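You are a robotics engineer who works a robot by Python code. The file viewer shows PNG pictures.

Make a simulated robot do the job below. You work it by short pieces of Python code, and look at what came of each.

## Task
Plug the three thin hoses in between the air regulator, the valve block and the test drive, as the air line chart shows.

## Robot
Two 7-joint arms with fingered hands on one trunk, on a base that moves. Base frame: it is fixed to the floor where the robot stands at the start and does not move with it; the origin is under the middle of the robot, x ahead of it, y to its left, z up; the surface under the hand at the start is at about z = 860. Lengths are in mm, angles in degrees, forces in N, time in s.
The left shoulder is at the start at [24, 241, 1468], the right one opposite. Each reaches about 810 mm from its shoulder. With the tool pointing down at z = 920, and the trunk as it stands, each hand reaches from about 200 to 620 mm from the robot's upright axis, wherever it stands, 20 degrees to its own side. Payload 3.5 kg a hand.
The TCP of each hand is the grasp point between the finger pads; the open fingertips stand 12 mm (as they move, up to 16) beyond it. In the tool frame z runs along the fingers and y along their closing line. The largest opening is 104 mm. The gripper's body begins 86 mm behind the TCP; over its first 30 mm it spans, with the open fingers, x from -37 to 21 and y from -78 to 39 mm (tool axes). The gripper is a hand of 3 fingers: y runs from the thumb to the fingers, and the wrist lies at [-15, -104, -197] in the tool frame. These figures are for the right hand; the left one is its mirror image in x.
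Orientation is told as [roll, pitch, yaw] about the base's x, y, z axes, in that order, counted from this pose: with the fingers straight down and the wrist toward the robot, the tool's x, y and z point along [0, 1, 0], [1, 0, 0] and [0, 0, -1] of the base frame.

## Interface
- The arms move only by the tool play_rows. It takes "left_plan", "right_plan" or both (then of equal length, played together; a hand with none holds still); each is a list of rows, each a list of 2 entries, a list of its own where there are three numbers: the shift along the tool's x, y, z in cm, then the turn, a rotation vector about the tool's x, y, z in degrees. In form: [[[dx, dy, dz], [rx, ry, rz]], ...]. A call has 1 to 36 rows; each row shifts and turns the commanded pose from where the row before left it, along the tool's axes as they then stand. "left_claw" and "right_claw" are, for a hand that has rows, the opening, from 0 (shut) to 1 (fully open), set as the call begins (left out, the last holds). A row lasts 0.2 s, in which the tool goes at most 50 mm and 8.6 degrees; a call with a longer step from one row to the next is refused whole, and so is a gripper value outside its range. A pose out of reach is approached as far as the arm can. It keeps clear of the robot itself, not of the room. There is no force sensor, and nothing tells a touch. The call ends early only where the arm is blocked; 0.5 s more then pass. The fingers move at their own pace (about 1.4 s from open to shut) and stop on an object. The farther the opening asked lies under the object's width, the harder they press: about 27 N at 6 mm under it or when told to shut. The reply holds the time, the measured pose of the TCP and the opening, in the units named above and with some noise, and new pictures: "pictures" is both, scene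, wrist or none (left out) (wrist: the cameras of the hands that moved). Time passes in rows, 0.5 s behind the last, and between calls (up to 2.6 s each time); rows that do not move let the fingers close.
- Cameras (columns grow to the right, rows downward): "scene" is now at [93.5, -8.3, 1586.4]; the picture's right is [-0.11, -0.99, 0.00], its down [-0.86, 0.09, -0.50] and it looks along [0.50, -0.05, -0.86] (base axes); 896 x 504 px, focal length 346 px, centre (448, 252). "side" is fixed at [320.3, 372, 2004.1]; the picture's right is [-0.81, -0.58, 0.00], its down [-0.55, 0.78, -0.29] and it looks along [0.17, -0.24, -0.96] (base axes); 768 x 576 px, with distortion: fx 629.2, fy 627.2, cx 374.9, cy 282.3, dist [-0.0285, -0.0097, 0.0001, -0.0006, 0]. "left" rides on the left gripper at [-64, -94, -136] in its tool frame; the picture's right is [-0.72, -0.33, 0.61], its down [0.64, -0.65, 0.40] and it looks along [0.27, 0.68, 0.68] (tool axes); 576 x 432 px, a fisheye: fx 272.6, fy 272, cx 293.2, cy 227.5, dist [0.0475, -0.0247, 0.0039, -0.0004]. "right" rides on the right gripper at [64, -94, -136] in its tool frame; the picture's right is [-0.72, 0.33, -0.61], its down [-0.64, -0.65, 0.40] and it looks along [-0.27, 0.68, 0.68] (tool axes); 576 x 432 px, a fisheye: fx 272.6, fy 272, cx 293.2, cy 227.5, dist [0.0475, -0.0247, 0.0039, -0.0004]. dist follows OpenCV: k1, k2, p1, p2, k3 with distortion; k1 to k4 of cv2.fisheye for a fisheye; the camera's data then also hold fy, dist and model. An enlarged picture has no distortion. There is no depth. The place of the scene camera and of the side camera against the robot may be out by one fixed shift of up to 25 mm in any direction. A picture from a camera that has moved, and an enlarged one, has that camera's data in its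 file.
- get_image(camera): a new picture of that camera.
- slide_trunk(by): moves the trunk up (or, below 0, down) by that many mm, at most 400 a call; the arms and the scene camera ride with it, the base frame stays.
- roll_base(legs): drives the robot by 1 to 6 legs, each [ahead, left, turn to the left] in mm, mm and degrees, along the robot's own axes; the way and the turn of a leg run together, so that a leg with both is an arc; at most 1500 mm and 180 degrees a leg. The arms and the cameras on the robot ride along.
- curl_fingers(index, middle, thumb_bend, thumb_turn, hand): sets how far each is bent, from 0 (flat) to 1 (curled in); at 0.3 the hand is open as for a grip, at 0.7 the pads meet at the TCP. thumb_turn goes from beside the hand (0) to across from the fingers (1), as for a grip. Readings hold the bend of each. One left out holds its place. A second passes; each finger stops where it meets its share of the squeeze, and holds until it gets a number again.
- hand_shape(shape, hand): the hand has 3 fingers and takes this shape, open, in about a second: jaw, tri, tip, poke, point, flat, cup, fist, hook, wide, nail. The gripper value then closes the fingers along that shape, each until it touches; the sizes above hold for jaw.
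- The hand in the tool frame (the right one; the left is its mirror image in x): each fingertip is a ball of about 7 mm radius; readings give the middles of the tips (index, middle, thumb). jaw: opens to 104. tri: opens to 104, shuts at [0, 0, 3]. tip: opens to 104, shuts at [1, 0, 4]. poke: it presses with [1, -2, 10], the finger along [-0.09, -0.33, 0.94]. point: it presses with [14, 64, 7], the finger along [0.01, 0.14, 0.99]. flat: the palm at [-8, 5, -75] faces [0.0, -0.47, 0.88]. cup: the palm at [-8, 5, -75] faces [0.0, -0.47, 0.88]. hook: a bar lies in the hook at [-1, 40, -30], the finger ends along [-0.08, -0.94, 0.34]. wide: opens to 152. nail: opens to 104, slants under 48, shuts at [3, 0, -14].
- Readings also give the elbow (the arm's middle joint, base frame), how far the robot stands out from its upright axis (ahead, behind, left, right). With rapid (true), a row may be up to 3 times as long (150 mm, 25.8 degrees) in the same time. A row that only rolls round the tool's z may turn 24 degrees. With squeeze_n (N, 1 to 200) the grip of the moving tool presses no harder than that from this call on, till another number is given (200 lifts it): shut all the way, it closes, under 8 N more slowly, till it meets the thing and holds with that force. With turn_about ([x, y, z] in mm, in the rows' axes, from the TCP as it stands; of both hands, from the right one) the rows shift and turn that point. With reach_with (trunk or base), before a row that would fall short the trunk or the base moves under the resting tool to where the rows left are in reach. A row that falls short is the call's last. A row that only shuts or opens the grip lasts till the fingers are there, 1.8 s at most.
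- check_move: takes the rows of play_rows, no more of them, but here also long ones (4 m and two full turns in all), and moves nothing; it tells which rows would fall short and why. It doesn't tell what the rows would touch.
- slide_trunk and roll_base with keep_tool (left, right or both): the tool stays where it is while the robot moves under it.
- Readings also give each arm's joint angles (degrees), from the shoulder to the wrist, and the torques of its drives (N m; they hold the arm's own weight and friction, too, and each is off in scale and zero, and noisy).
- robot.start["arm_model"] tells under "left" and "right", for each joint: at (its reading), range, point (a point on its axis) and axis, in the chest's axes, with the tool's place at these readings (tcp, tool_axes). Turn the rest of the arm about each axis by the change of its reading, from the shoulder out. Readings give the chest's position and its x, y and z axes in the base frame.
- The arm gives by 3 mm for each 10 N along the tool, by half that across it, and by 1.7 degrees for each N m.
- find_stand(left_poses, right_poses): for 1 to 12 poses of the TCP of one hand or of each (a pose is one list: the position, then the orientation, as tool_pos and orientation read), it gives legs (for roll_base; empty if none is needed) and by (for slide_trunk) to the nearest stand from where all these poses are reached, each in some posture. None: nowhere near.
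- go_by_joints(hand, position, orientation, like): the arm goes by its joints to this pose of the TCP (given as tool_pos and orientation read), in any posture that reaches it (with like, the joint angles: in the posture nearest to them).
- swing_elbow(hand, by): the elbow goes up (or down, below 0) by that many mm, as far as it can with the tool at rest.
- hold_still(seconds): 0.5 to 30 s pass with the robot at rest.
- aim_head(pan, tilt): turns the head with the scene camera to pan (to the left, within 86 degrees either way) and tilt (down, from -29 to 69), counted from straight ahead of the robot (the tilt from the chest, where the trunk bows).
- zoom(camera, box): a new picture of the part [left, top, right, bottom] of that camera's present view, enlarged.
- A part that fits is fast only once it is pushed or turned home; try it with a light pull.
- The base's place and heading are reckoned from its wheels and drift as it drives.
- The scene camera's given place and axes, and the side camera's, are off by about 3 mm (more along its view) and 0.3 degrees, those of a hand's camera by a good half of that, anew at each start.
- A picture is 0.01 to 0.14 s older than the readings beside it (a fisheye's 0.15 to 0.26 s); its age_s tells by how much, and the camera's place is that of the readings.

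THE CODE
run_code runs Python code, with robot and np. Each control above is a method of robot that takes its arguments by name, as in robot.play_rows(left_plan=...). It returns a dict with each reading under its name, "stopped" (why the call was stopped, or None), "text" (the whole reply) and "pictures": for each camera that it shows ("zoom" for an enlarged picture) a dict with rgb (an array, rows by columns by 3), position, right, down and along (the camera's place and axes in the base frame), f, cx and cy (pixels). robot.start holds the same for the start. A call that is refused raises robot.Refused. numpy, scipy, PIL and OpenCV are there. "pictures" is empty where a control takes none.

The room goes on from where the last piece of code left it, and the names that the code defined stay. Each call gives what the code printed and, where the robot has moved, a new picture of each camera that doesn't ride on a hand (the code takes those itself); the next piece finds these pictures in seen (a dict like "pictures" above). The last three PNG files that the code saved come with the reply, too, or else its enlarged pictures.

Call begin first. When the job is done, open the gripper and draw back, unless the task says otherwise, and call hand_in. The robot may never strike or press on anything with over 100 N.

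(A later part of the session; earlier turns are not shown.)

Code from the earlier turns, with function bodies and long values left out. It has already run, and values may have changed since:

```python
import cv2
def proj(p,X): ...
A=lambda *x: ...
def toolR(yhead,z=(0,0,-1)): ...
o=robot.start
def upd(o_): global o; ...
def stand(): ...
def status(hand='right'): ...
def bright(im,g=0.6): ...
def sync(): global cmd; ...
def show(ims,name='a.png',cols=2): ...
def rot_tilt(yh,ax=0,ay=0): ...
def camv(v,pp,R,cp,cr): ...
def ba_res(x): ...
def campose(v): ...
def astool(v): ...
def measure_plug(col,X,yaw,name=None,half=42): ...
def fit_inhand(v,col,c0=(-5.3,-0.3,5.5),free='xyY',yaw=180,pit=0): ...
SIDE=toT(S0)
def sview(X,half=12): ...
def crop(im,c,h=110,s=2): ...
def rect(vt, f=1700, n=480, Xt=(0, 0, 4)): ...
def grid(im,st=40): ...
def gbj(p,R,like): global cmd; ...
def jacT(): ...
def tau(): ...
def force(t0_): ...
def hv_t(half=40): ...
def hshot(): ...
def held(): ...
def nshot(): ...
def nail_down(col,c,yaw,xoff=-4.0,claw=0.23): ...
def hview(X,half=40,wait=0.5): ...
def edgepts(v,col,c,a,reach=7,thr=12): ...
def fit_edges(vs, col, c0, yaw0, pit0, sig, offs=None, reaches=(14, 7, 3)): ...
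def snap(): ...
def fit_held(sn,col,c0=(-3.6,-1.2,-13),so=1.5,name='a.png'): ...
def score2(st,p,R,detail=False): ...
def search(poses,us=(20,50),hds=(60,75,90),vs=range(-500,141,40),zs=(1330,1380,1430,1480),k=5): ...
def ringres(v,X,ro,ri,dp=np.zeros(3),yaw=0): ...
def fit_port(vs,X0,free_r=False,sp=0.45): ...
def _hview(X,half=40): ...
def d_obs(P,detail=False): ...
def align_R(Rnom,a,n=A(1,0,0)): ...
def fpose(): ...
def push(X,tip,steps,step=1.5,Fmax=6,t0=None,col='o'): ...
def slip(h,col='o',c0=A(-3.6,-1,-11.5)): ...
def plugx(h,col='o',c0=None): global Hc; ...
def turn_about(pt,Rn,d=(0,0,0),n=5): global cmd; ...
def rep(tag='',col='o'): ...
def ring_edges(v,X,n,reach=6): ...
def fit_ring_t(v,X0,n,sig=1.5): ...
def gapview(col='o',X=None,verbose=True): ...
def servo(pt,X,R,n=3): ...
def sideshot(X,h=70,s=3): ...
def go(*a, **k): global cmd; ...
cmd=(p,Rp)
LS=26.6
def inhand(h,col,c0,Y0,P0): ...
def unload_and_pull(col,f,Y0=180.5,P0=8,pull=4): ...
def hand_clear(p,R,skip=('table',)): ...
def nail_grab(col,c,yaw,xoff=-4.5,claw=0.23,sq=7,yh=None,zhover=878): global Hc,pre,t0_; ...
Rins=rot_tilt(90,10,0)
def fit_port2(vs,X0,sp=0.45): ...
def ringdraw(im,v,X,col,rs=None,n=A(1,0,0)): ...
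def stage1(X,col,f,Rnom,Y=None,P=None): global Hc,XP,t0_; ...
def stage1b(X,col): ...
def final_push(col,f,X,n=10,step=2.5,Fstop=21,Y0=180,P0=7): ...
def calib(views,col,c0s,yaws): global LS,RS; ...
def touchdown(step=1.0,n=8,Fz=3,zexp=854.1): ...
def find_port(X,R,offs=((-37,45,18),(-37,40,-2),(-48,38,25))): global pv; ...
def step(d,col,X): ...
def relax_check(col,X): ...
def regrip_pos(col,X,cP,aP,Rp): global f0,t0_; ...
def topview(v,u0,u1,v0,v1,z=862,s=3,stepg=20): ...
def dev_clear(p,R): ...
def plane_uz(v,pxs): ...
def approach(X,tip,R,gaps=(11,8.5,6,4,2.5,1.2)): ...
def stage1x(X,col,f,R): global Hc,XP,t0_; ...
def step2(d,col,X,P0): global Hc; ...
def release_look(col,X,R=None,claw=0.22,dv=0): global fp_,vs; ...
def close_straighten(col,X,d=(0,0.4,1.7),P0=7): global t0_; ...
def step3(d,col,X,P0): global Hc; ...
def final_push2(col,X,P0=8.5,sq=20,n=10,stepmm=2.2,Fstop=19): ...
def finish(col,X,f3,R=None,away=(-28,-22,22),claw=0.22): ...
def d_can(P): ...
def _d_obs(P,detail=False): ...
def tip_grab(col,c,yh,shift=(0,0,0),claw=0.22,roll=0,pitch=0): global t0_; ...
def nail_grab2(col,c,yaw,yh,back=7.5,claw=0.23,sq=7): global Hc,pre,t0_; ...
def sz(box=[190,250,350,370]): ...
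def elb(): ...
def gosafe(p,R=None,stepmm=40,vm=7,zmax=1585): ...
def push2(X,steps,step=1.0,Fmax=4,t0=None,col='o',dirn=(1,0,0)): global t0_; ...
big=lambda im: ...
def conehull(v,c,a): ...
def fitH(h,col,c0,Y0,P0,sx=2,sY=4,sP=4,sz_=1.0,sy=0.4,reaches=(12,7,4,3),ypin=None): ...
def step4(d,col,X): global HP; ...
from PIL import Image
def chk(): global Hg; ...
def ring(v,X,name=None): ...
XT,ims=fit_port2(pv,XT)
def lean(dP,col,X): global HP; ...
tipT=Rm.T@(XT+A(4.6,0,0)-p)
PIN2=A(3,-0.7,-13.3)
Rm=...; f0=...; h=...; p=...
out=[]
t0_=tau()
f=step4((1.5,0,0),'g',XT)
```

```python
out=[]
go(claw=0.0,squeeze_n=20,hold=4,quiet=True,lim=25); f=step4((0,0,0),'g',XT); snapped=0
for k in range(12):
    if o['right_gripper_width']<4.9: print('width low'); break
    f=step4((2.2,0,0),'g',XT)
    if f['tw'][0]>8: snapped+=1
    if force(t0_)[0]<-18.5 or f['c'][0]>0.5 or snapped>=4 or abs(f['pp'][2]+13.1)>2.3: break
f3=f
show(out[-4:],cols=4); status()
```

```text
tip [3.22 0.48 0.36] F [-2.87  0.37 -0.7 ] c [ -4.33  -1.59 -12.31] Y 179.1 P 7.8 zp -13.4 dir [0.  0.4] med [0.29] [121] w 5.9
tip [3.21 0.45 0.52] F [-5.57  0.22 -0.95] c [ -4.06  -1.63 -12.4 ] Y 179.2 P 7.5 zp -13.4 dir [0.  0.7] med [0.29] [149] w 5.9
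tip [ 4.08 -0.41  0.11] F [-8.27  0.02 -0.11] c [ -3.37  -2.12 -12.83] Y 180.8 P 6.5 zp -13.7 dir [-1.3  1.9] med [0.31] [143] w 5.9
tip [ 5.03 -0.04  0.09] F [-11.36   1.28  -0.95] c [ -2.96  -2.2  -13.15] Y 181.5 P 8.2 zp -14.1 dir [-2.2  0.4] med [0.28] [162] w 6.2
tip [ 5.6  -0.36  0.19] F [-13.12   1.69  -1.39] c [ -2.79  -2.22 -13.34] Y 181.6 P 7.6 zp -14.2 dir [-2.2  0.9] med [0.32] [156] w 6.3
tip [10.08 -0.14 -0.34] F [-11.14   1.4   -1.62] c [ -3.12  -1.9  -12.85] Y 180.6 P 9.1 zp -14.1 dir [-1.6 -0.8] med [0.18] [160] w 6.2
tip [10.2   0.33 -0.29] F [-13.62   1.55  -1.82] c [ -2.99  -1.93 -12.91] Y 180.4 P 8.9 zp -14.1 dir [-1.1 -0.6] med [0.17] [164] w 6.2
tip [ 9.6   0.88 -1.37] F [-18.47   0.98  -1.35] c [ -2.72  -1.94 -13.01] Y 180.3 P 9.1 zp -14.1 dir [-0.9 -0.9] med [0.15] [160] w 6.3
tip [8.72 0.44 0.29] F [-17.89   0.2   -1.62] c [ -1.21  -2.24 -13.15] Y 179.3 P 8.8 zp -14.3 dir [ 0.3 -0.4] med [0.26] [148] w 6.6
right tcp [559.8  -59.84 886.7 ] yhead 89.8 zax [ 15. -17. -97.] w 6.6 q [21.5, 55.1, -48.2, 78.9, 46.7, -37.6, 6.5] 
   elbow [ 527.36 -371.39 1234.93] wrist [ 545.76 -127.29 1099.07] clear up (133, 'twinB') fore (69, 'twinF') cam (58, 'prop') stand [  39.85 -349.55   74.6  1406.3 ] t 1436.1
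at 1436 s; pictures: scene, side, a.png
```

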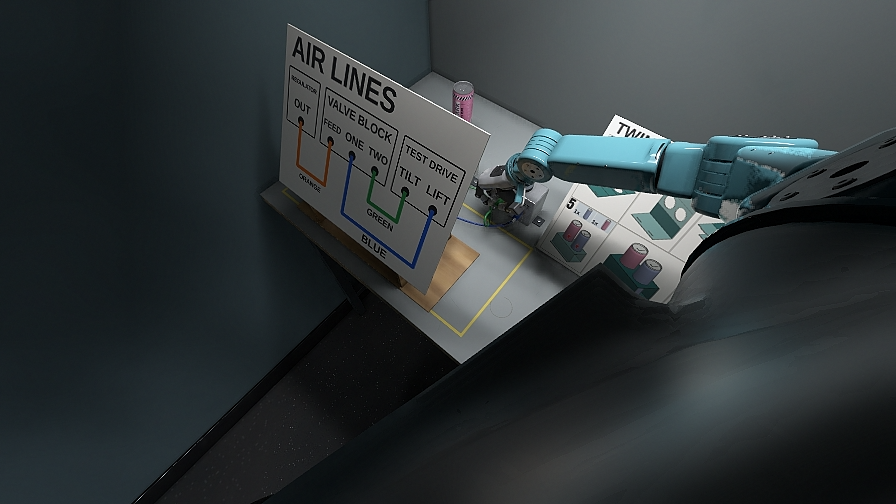

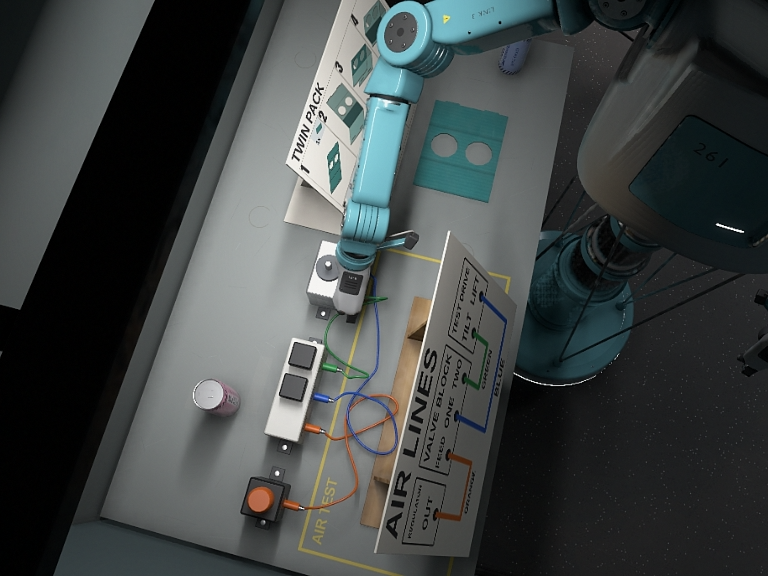

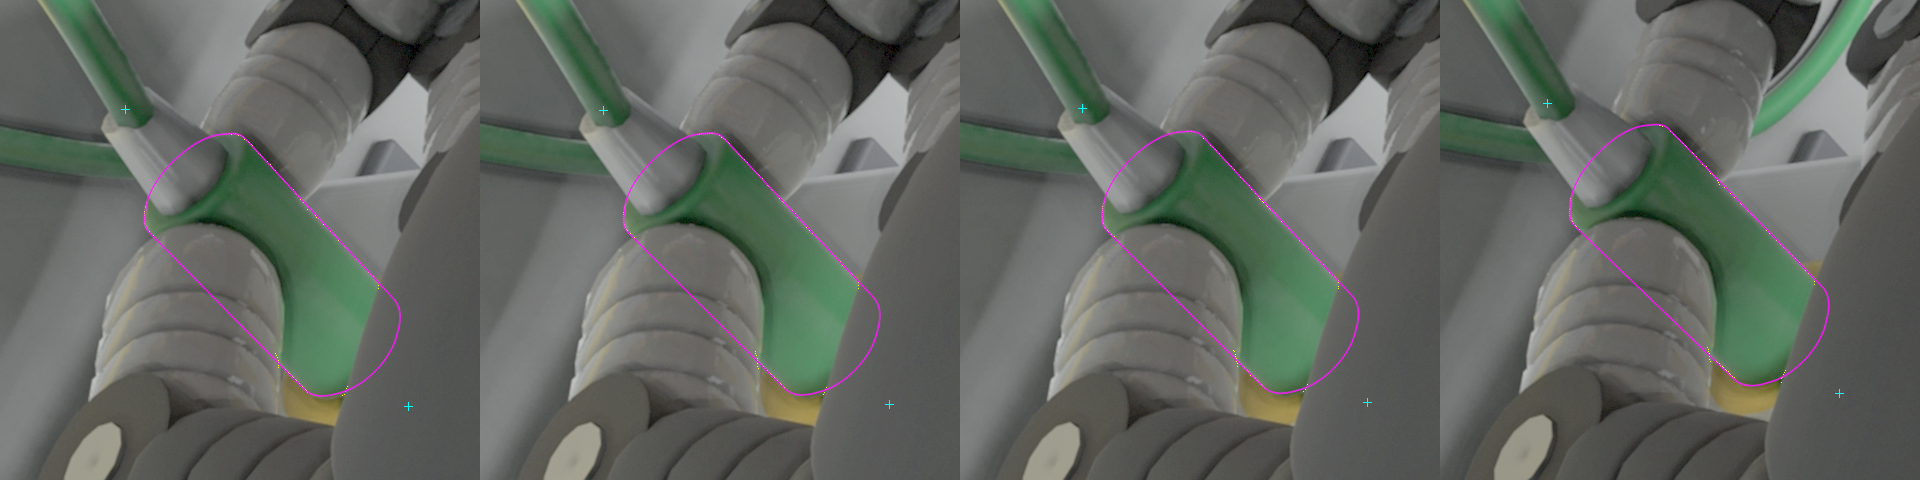

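```python
im=finish('g',XT,f3,Rins,claw=0.2)
show([im]); status()
```

```text
pull [ 6.38 -0.52  1.65] front [-4.23 -0.6   0.3 ]
[ 1.63 -3.38  3.87]
c [558.77 -59.9  899.63] Y 2.2 P 1.1 tip [581.04 -59.06 900.06] sd [0.83 0.43 0.45 0.43 0.82] n [145] med [0.23]
front [0.07 0.56 0.17]
right tcp [544.36 -81.83 920.4 ] yhead 90.1 zax [  0. -18. -98.] w 23.7 q [18.2, 63.2, -45.8, 87.8, 60.3, -38.1, 4.6] 
   elbow [ 547.87 -397.84 1264.62] wrist [ 559.35 -150.41 1134.11] clear up (136, 'twinB') fore (66, 'twinF') cam (90, 'prop') stand [  39.85 -349.55   74.6  1406.9 ] t 1446.9
at 1447 s; pictures: scene, side, a.png
```

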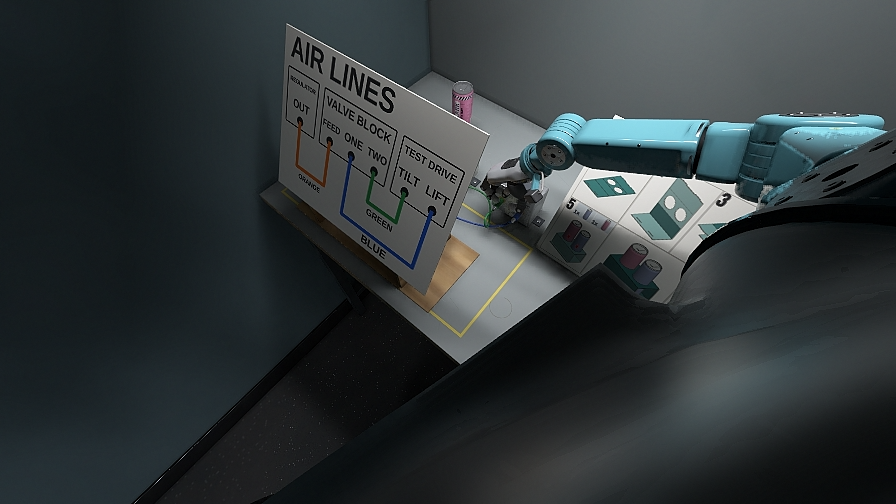

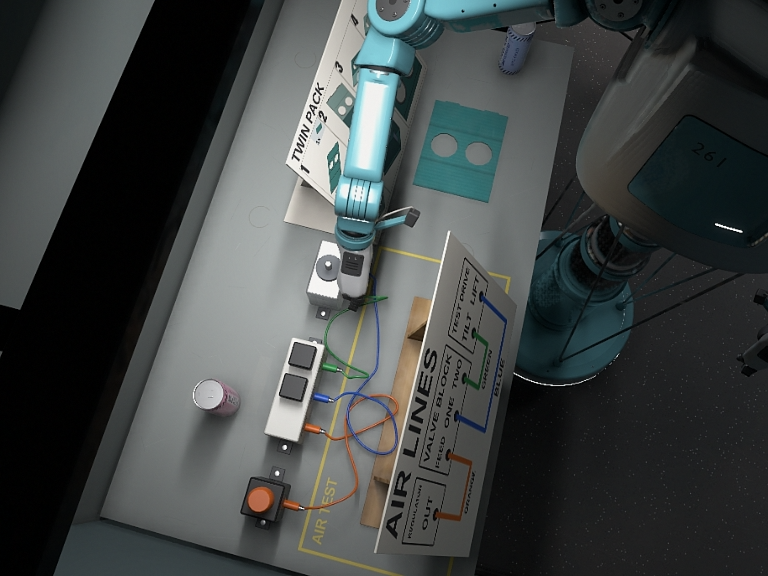

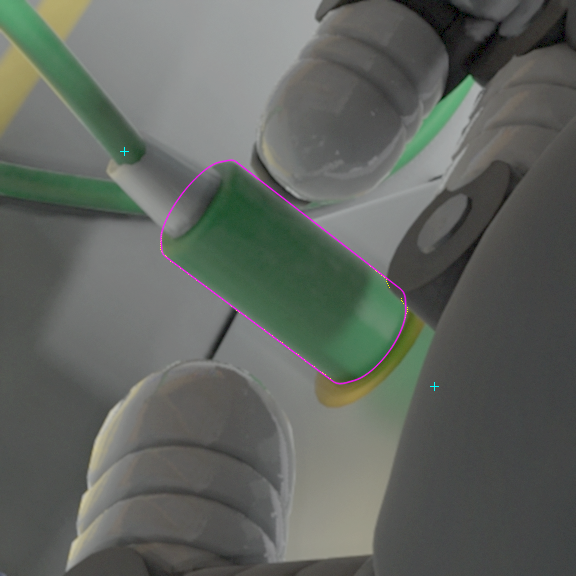

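```python
go((535,-82,965),vm=10,quiet=True)
for p,R in [((505,-110,975),rot_tilt(88,5,0)),((475,-170,990),toolR(78)),((440,-240,1020),toolR(62))]:
    print(hand_clear(A(*p),R)[:2],score2(tuple(stand()),p,R))
    go(p,R,vm=14,wm=4,quiet=True); status()
ims=[]
for name,X in (('LIFT',A(560,-113,900)),('TILT',A(560,-60,900)),('TWO',A(560,79,900)),('ONE',A(560,133,900)),('FEED',A(560,188,900)),('OUT',A(560,318,900))):
    c=proj(SIDE,X); im=np.ascontiguousarray(cv2.resize(sz([float(c[0]-26),float(c[1]-19.5),float(c[0]+26),float(c[1]+19.5)]),(600,450))).astype(np.uint8); cv2.putText(im,name,(8,28),0,1,(255,0,0),2); ims.append(im)
show(ims,cols=3)
```

```text
(84.3, 'chart') (np.float64(83.46830798708746), (array([  5.,  75., -39., 109.,  45., -35.,  29.]), array([ 561., -441., 1311.]), 83, 35))
right tcp [ 505.89 -110.84  975.1 ] yhead 87.9 zax [  -1.   -9. -100.] w 23.7 q [6.3, 75.9, -40.6, 109.9, 44.3, -34.3, 31.2] 
   elbow [ 565.81 -438.36 1317.16] wrist [ 518.86 -198.38 1180.81] clear up (167, 'twinB') fore (95, 'chart') cam (85, 'chart') stand [  39.85 -349.55   74.6  1406.9 ] t 1449.9
(107.2, 'chart') (np.float64(53.50280708904904), (array([  7.,  88., -60., 126.,   1., -36.,  86.]), array([ 572., -456., 1374.]), 123, 18))
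right tcp [ 474.59 -171.3   988.6 ] yhead 78.0 zax [   0.   -0. -100.] w 23.7 q [-18.4, 87.8, -32.9, 127.0, 1.1, -36.3, 84.6] 
   elbow [ 573.89 -457.32 1372.81] wrist [ 468.69 -275.48 1187.75] clear up (213, 'twinB') fore (133, 'chart') cam (123, 'chart') stand [  39.85 -349.55   74.6  1406.9 ] t 1451.6
(118.9, 'chart') (np.float64(0.020328168425066906), (array([-64.,  58.,  15., 144.,   2., -55.,  67.]), array([ 492., -586., 1315.]), 169, 0))
right tcp [ 441.91 -237.23 1016.8 ] yhead 62.9 zax [  -0.   -0. -100.] w 23.7 q [-23.8, 96.3, -42.8, 143.8, -15.9, -58.7, 114.4] 
   elbow [ 577.99 -446.66 1409.99] wrist [ 408.52 -336.6  1216.21] clear up (240, 'lamp') fore (184, 'chart') cam (165, 'chart') stand [  39.85 -349.55   74.6  1406.9 ] t 1453.3
at 1453 s; pictures: scene, side, a.png
```

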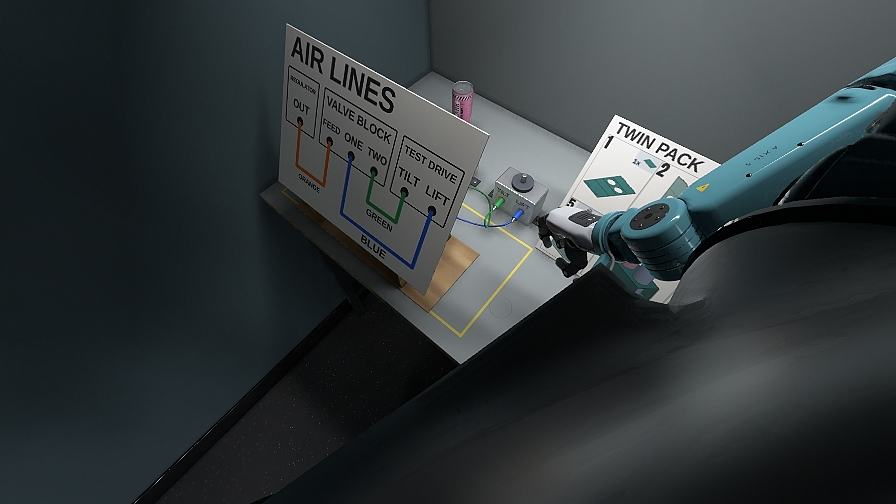

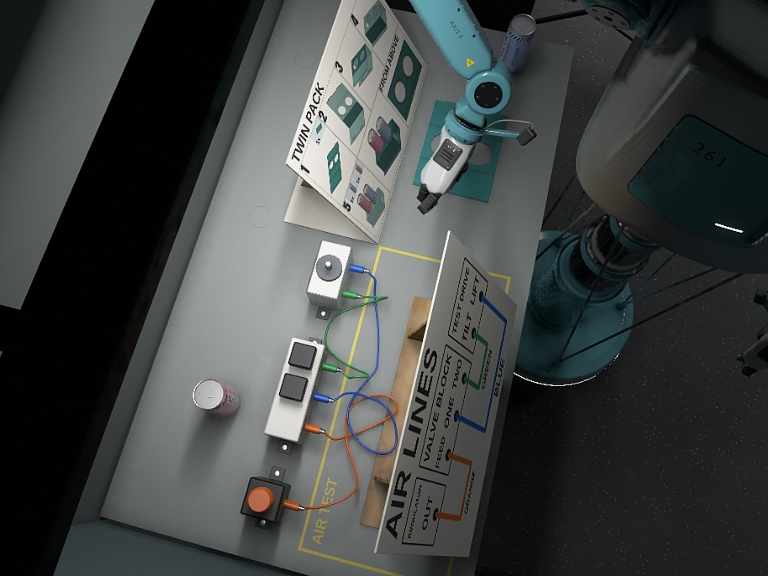

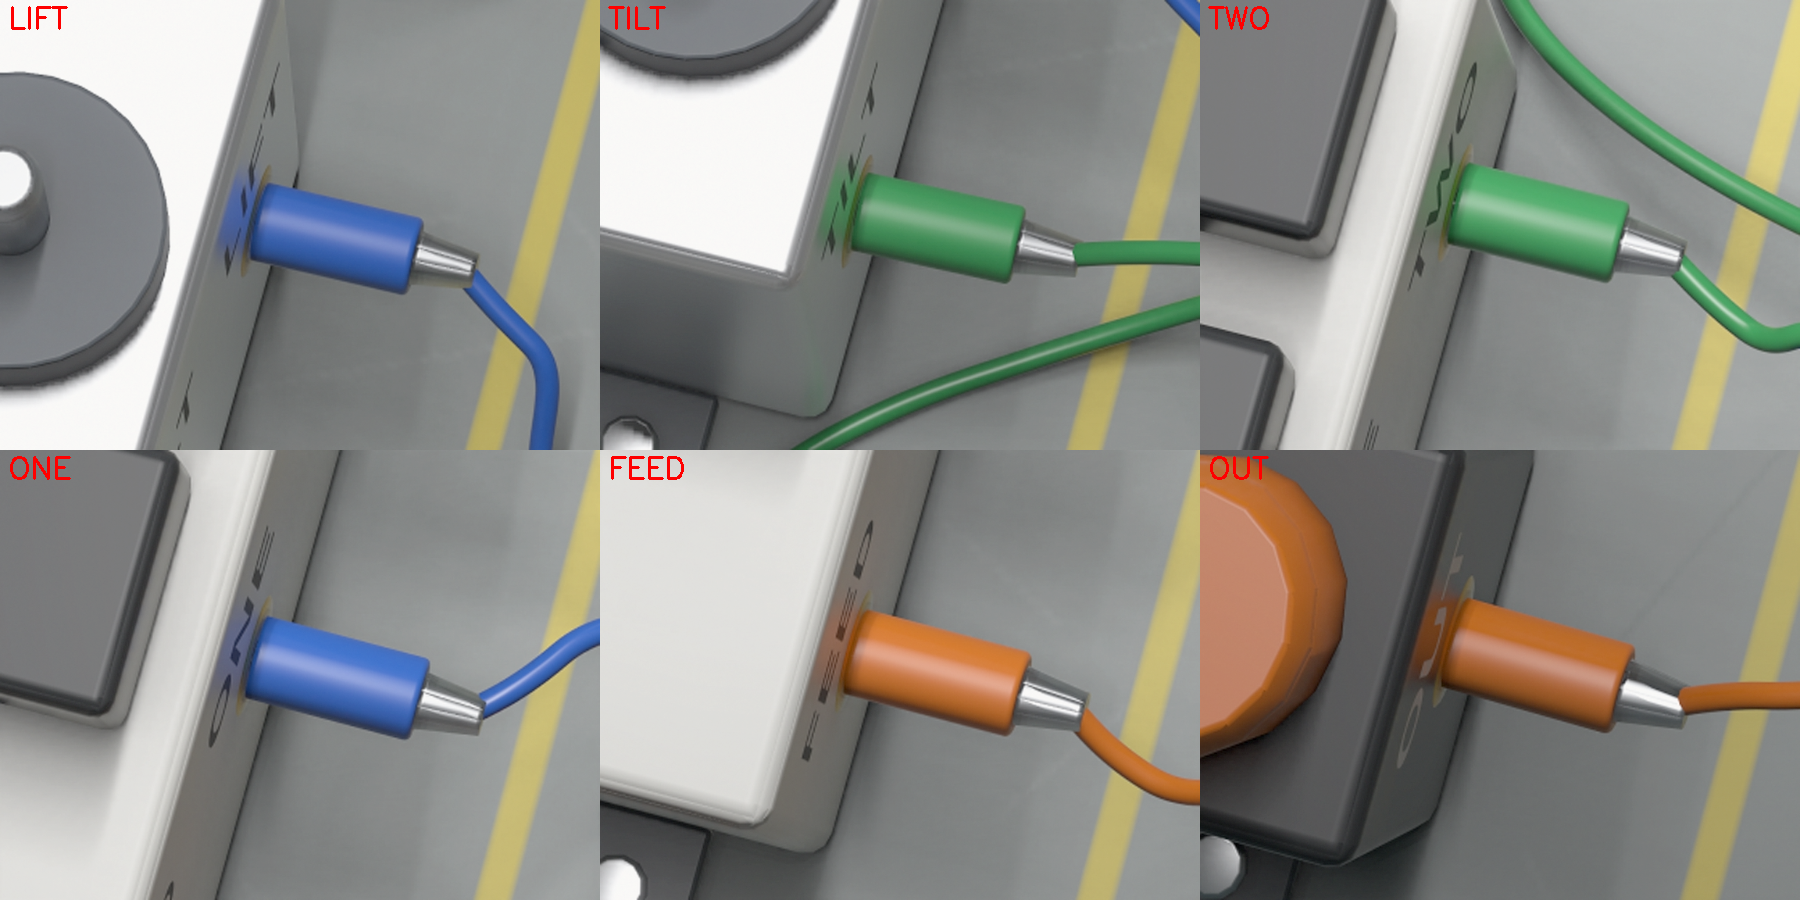

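```python
go((455,-225,1015),toolR(64),vm=8,quiet=True)
go(claw=1.0,squeeze_n=200,hold=8,quiet=True)
upd(robot.hold_still(seconds=5)); status()
now=np.asarray(robot.get_image(camera='side')['pictures']['side']['rgb']).astype(np.uint8)
ref=np.array(Image.open('ref_side.png').convert('RGB'))
g=lambda a:cv2.cvtColor(a,cv2.COLOR_RGB2GRAY).astype(np.float32)
for name,(x0,y0,x1,y1) in dict(pinkcan=(190,375,245,420),valve=(262,335,312,445),drive=(305,238,345,300),regul=(238,475,285,525),twin=(285,100,380,235),chart=(400,340,500,550),bluecan=(508,12,540,45),card=(470,175,500,205)).items():
    t=g(ref)[y0:y1,x0:x1]; s=g(now)[y0-6:y1+6,x0-6:x1+6]; r=cv2.matchTemplate(s,t,cv2.TM_CCOEFF_NORMED); k=np.unravel_index(r.argmax(),r.shape); print(name,'shift px',k[1]-6,k[0]-6,'match %.2f'%r.max())
ch=robot.zoom(camera='scene',box=[265,15,565,300])['pictures']['zoom']['rgb']
show([ref,now,bright(ch,0.7),sz((230,230,470,540))],cols=2)
```

```text
right tcp [ 457.49 -222.59 1013.6 ] yhead 64.8 zax [   0.    0. -100.] w 98.0 q [-22.6, 96.5, -40.9, 140.0, -13.6, -53.7, 112.3] 
   elbow [ 578.09 -445.41 1411.86] wrist [ 426.12 -323.84 1210.63] clear up (238, 'lamp') fore (171, 'chart') cam (152, 'chart') stand [  39.85 -349.55   74.6  1406.9 ] t 1466.3
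pinkcan shift px 0 0 match 0.99
valve shift px 0 0 match 1.00
drive shift px 0 0 match 1.00
regul shift px 0 0 match 1.00
twin shift px 0 0 match 0.99
chart shift px 0 0 match 1.00
bluecan shift px 0 0 match 0.99
card shift px 0 0 match 0.88
at 1467 s; pictures: scene, side, a.png
```

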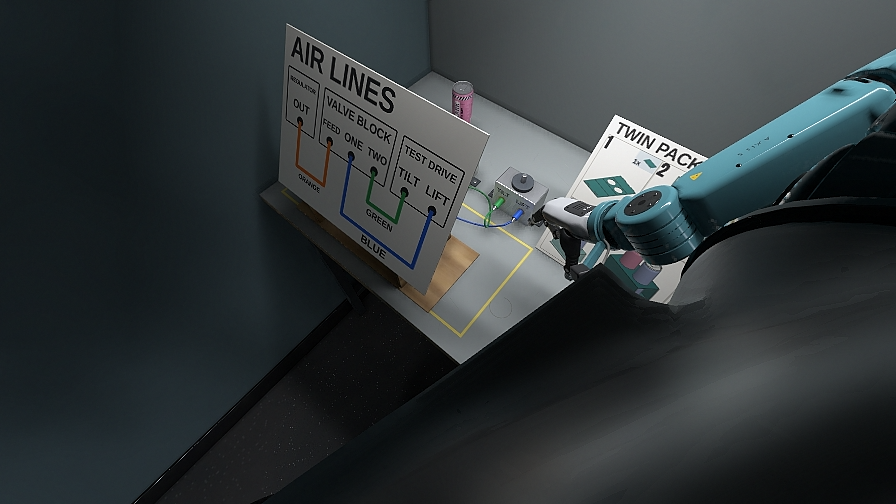

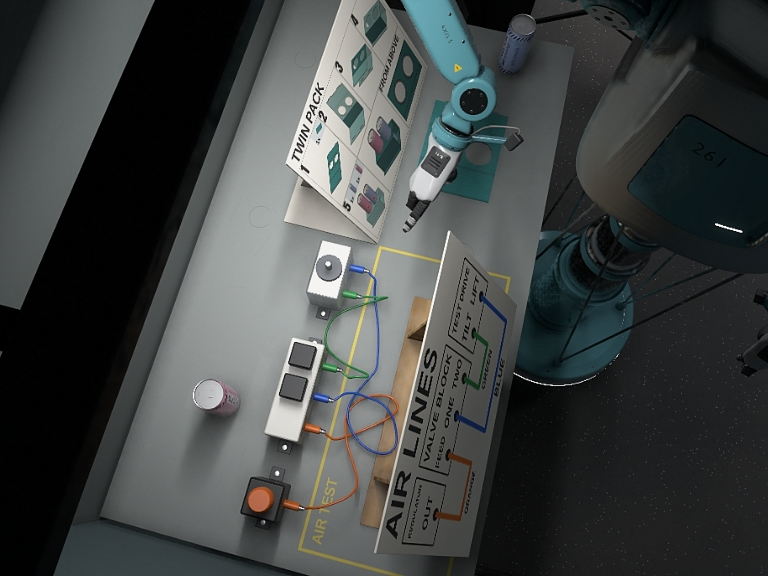

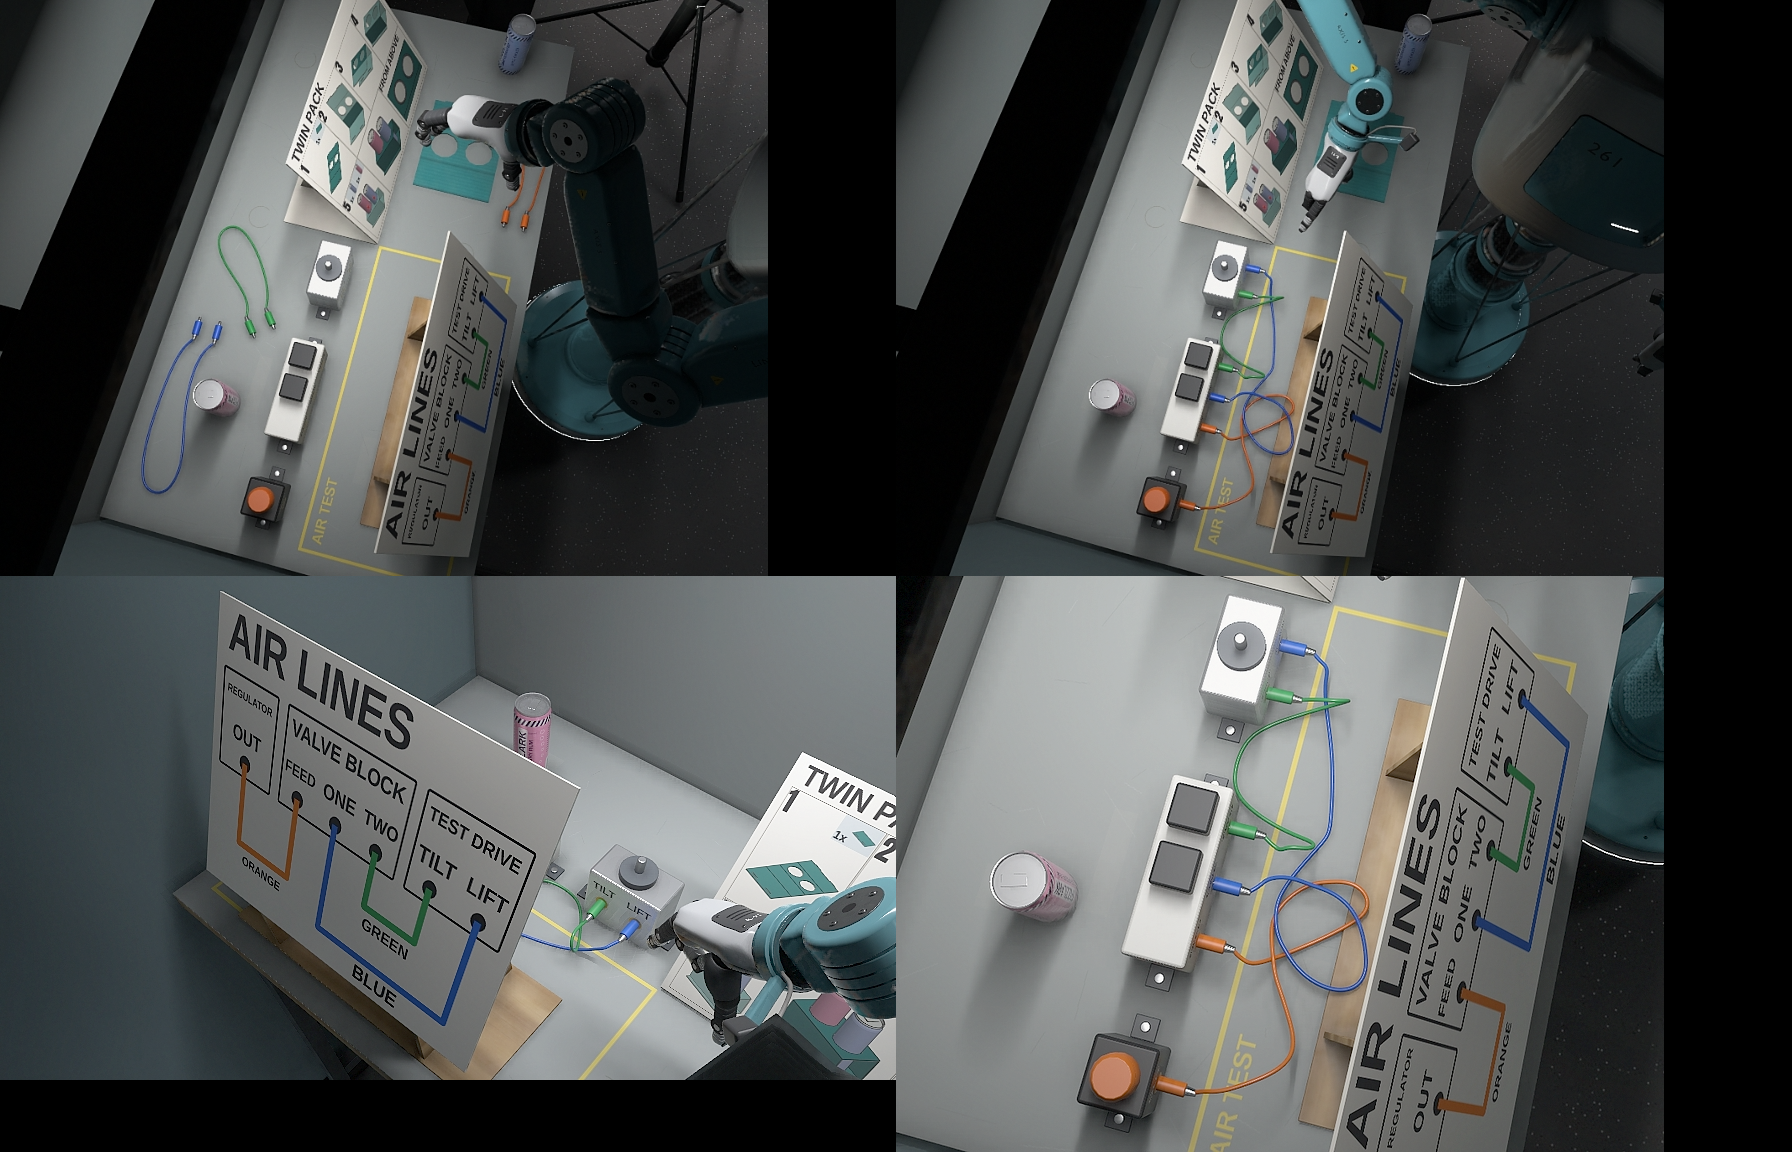

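```python
upd(robot.slide_trunk(by=80)); print(o.get('stopped')); sync(); upd(robot.hold_still(seconds=2)); status()
show([sz((230,230,470,540))])
```

```text
None
right tcp [ 457.1  -220.29 1091.5 ] yhead 64.8 zax [   0.    0. -100.] w 98.0 q [-7.9, 94.4, -53.9, 139.3, -10.8, -52.7, 108.1] 
   elbow [ 574.56 -460.18 1482.58] wrist [ 426.24 -323.36 1288.52] clear up (167, 'lamp') fore (173, 'lamp') cam (157, 'chart') stand [  39.85 -349.55   74.6  1485.1 ] t 1472.3
at 1472 s; pictures: scene, side, a.png
```

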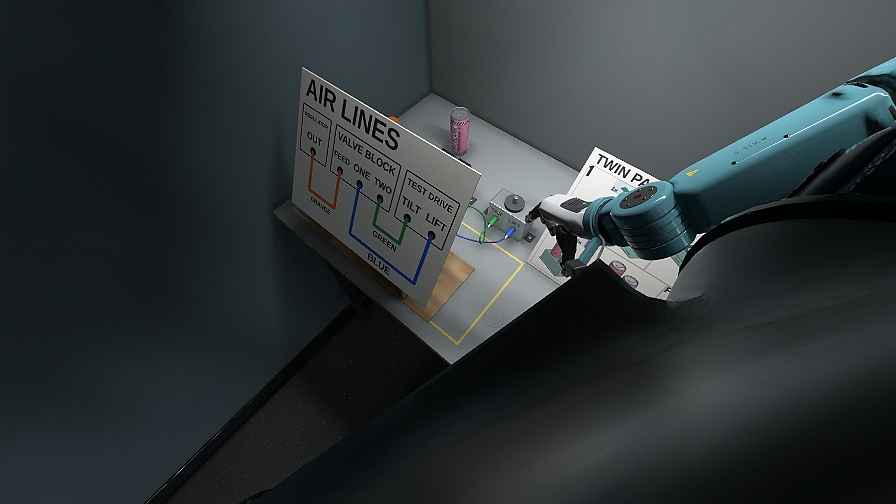

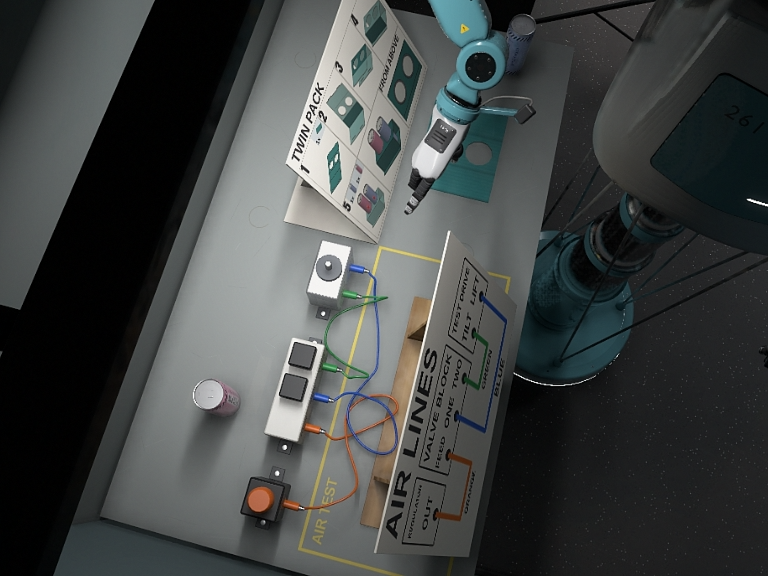

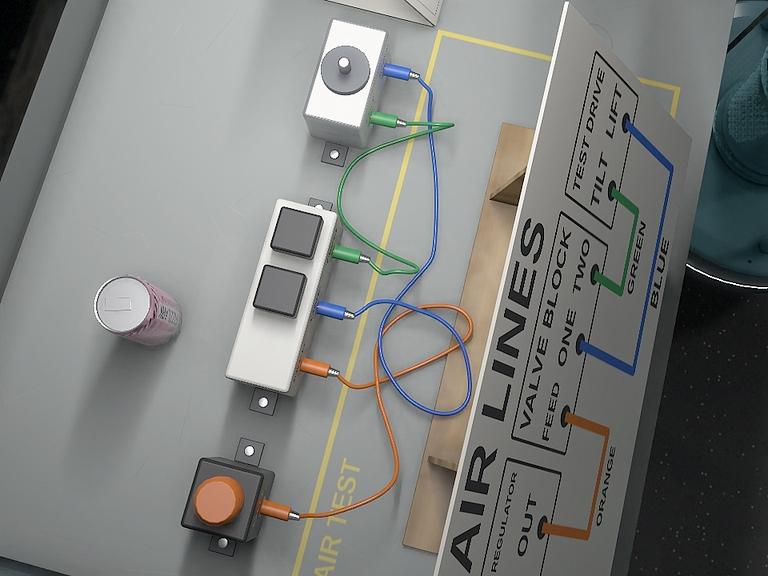

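Request:
hand_in()

```text
Handed in.
```

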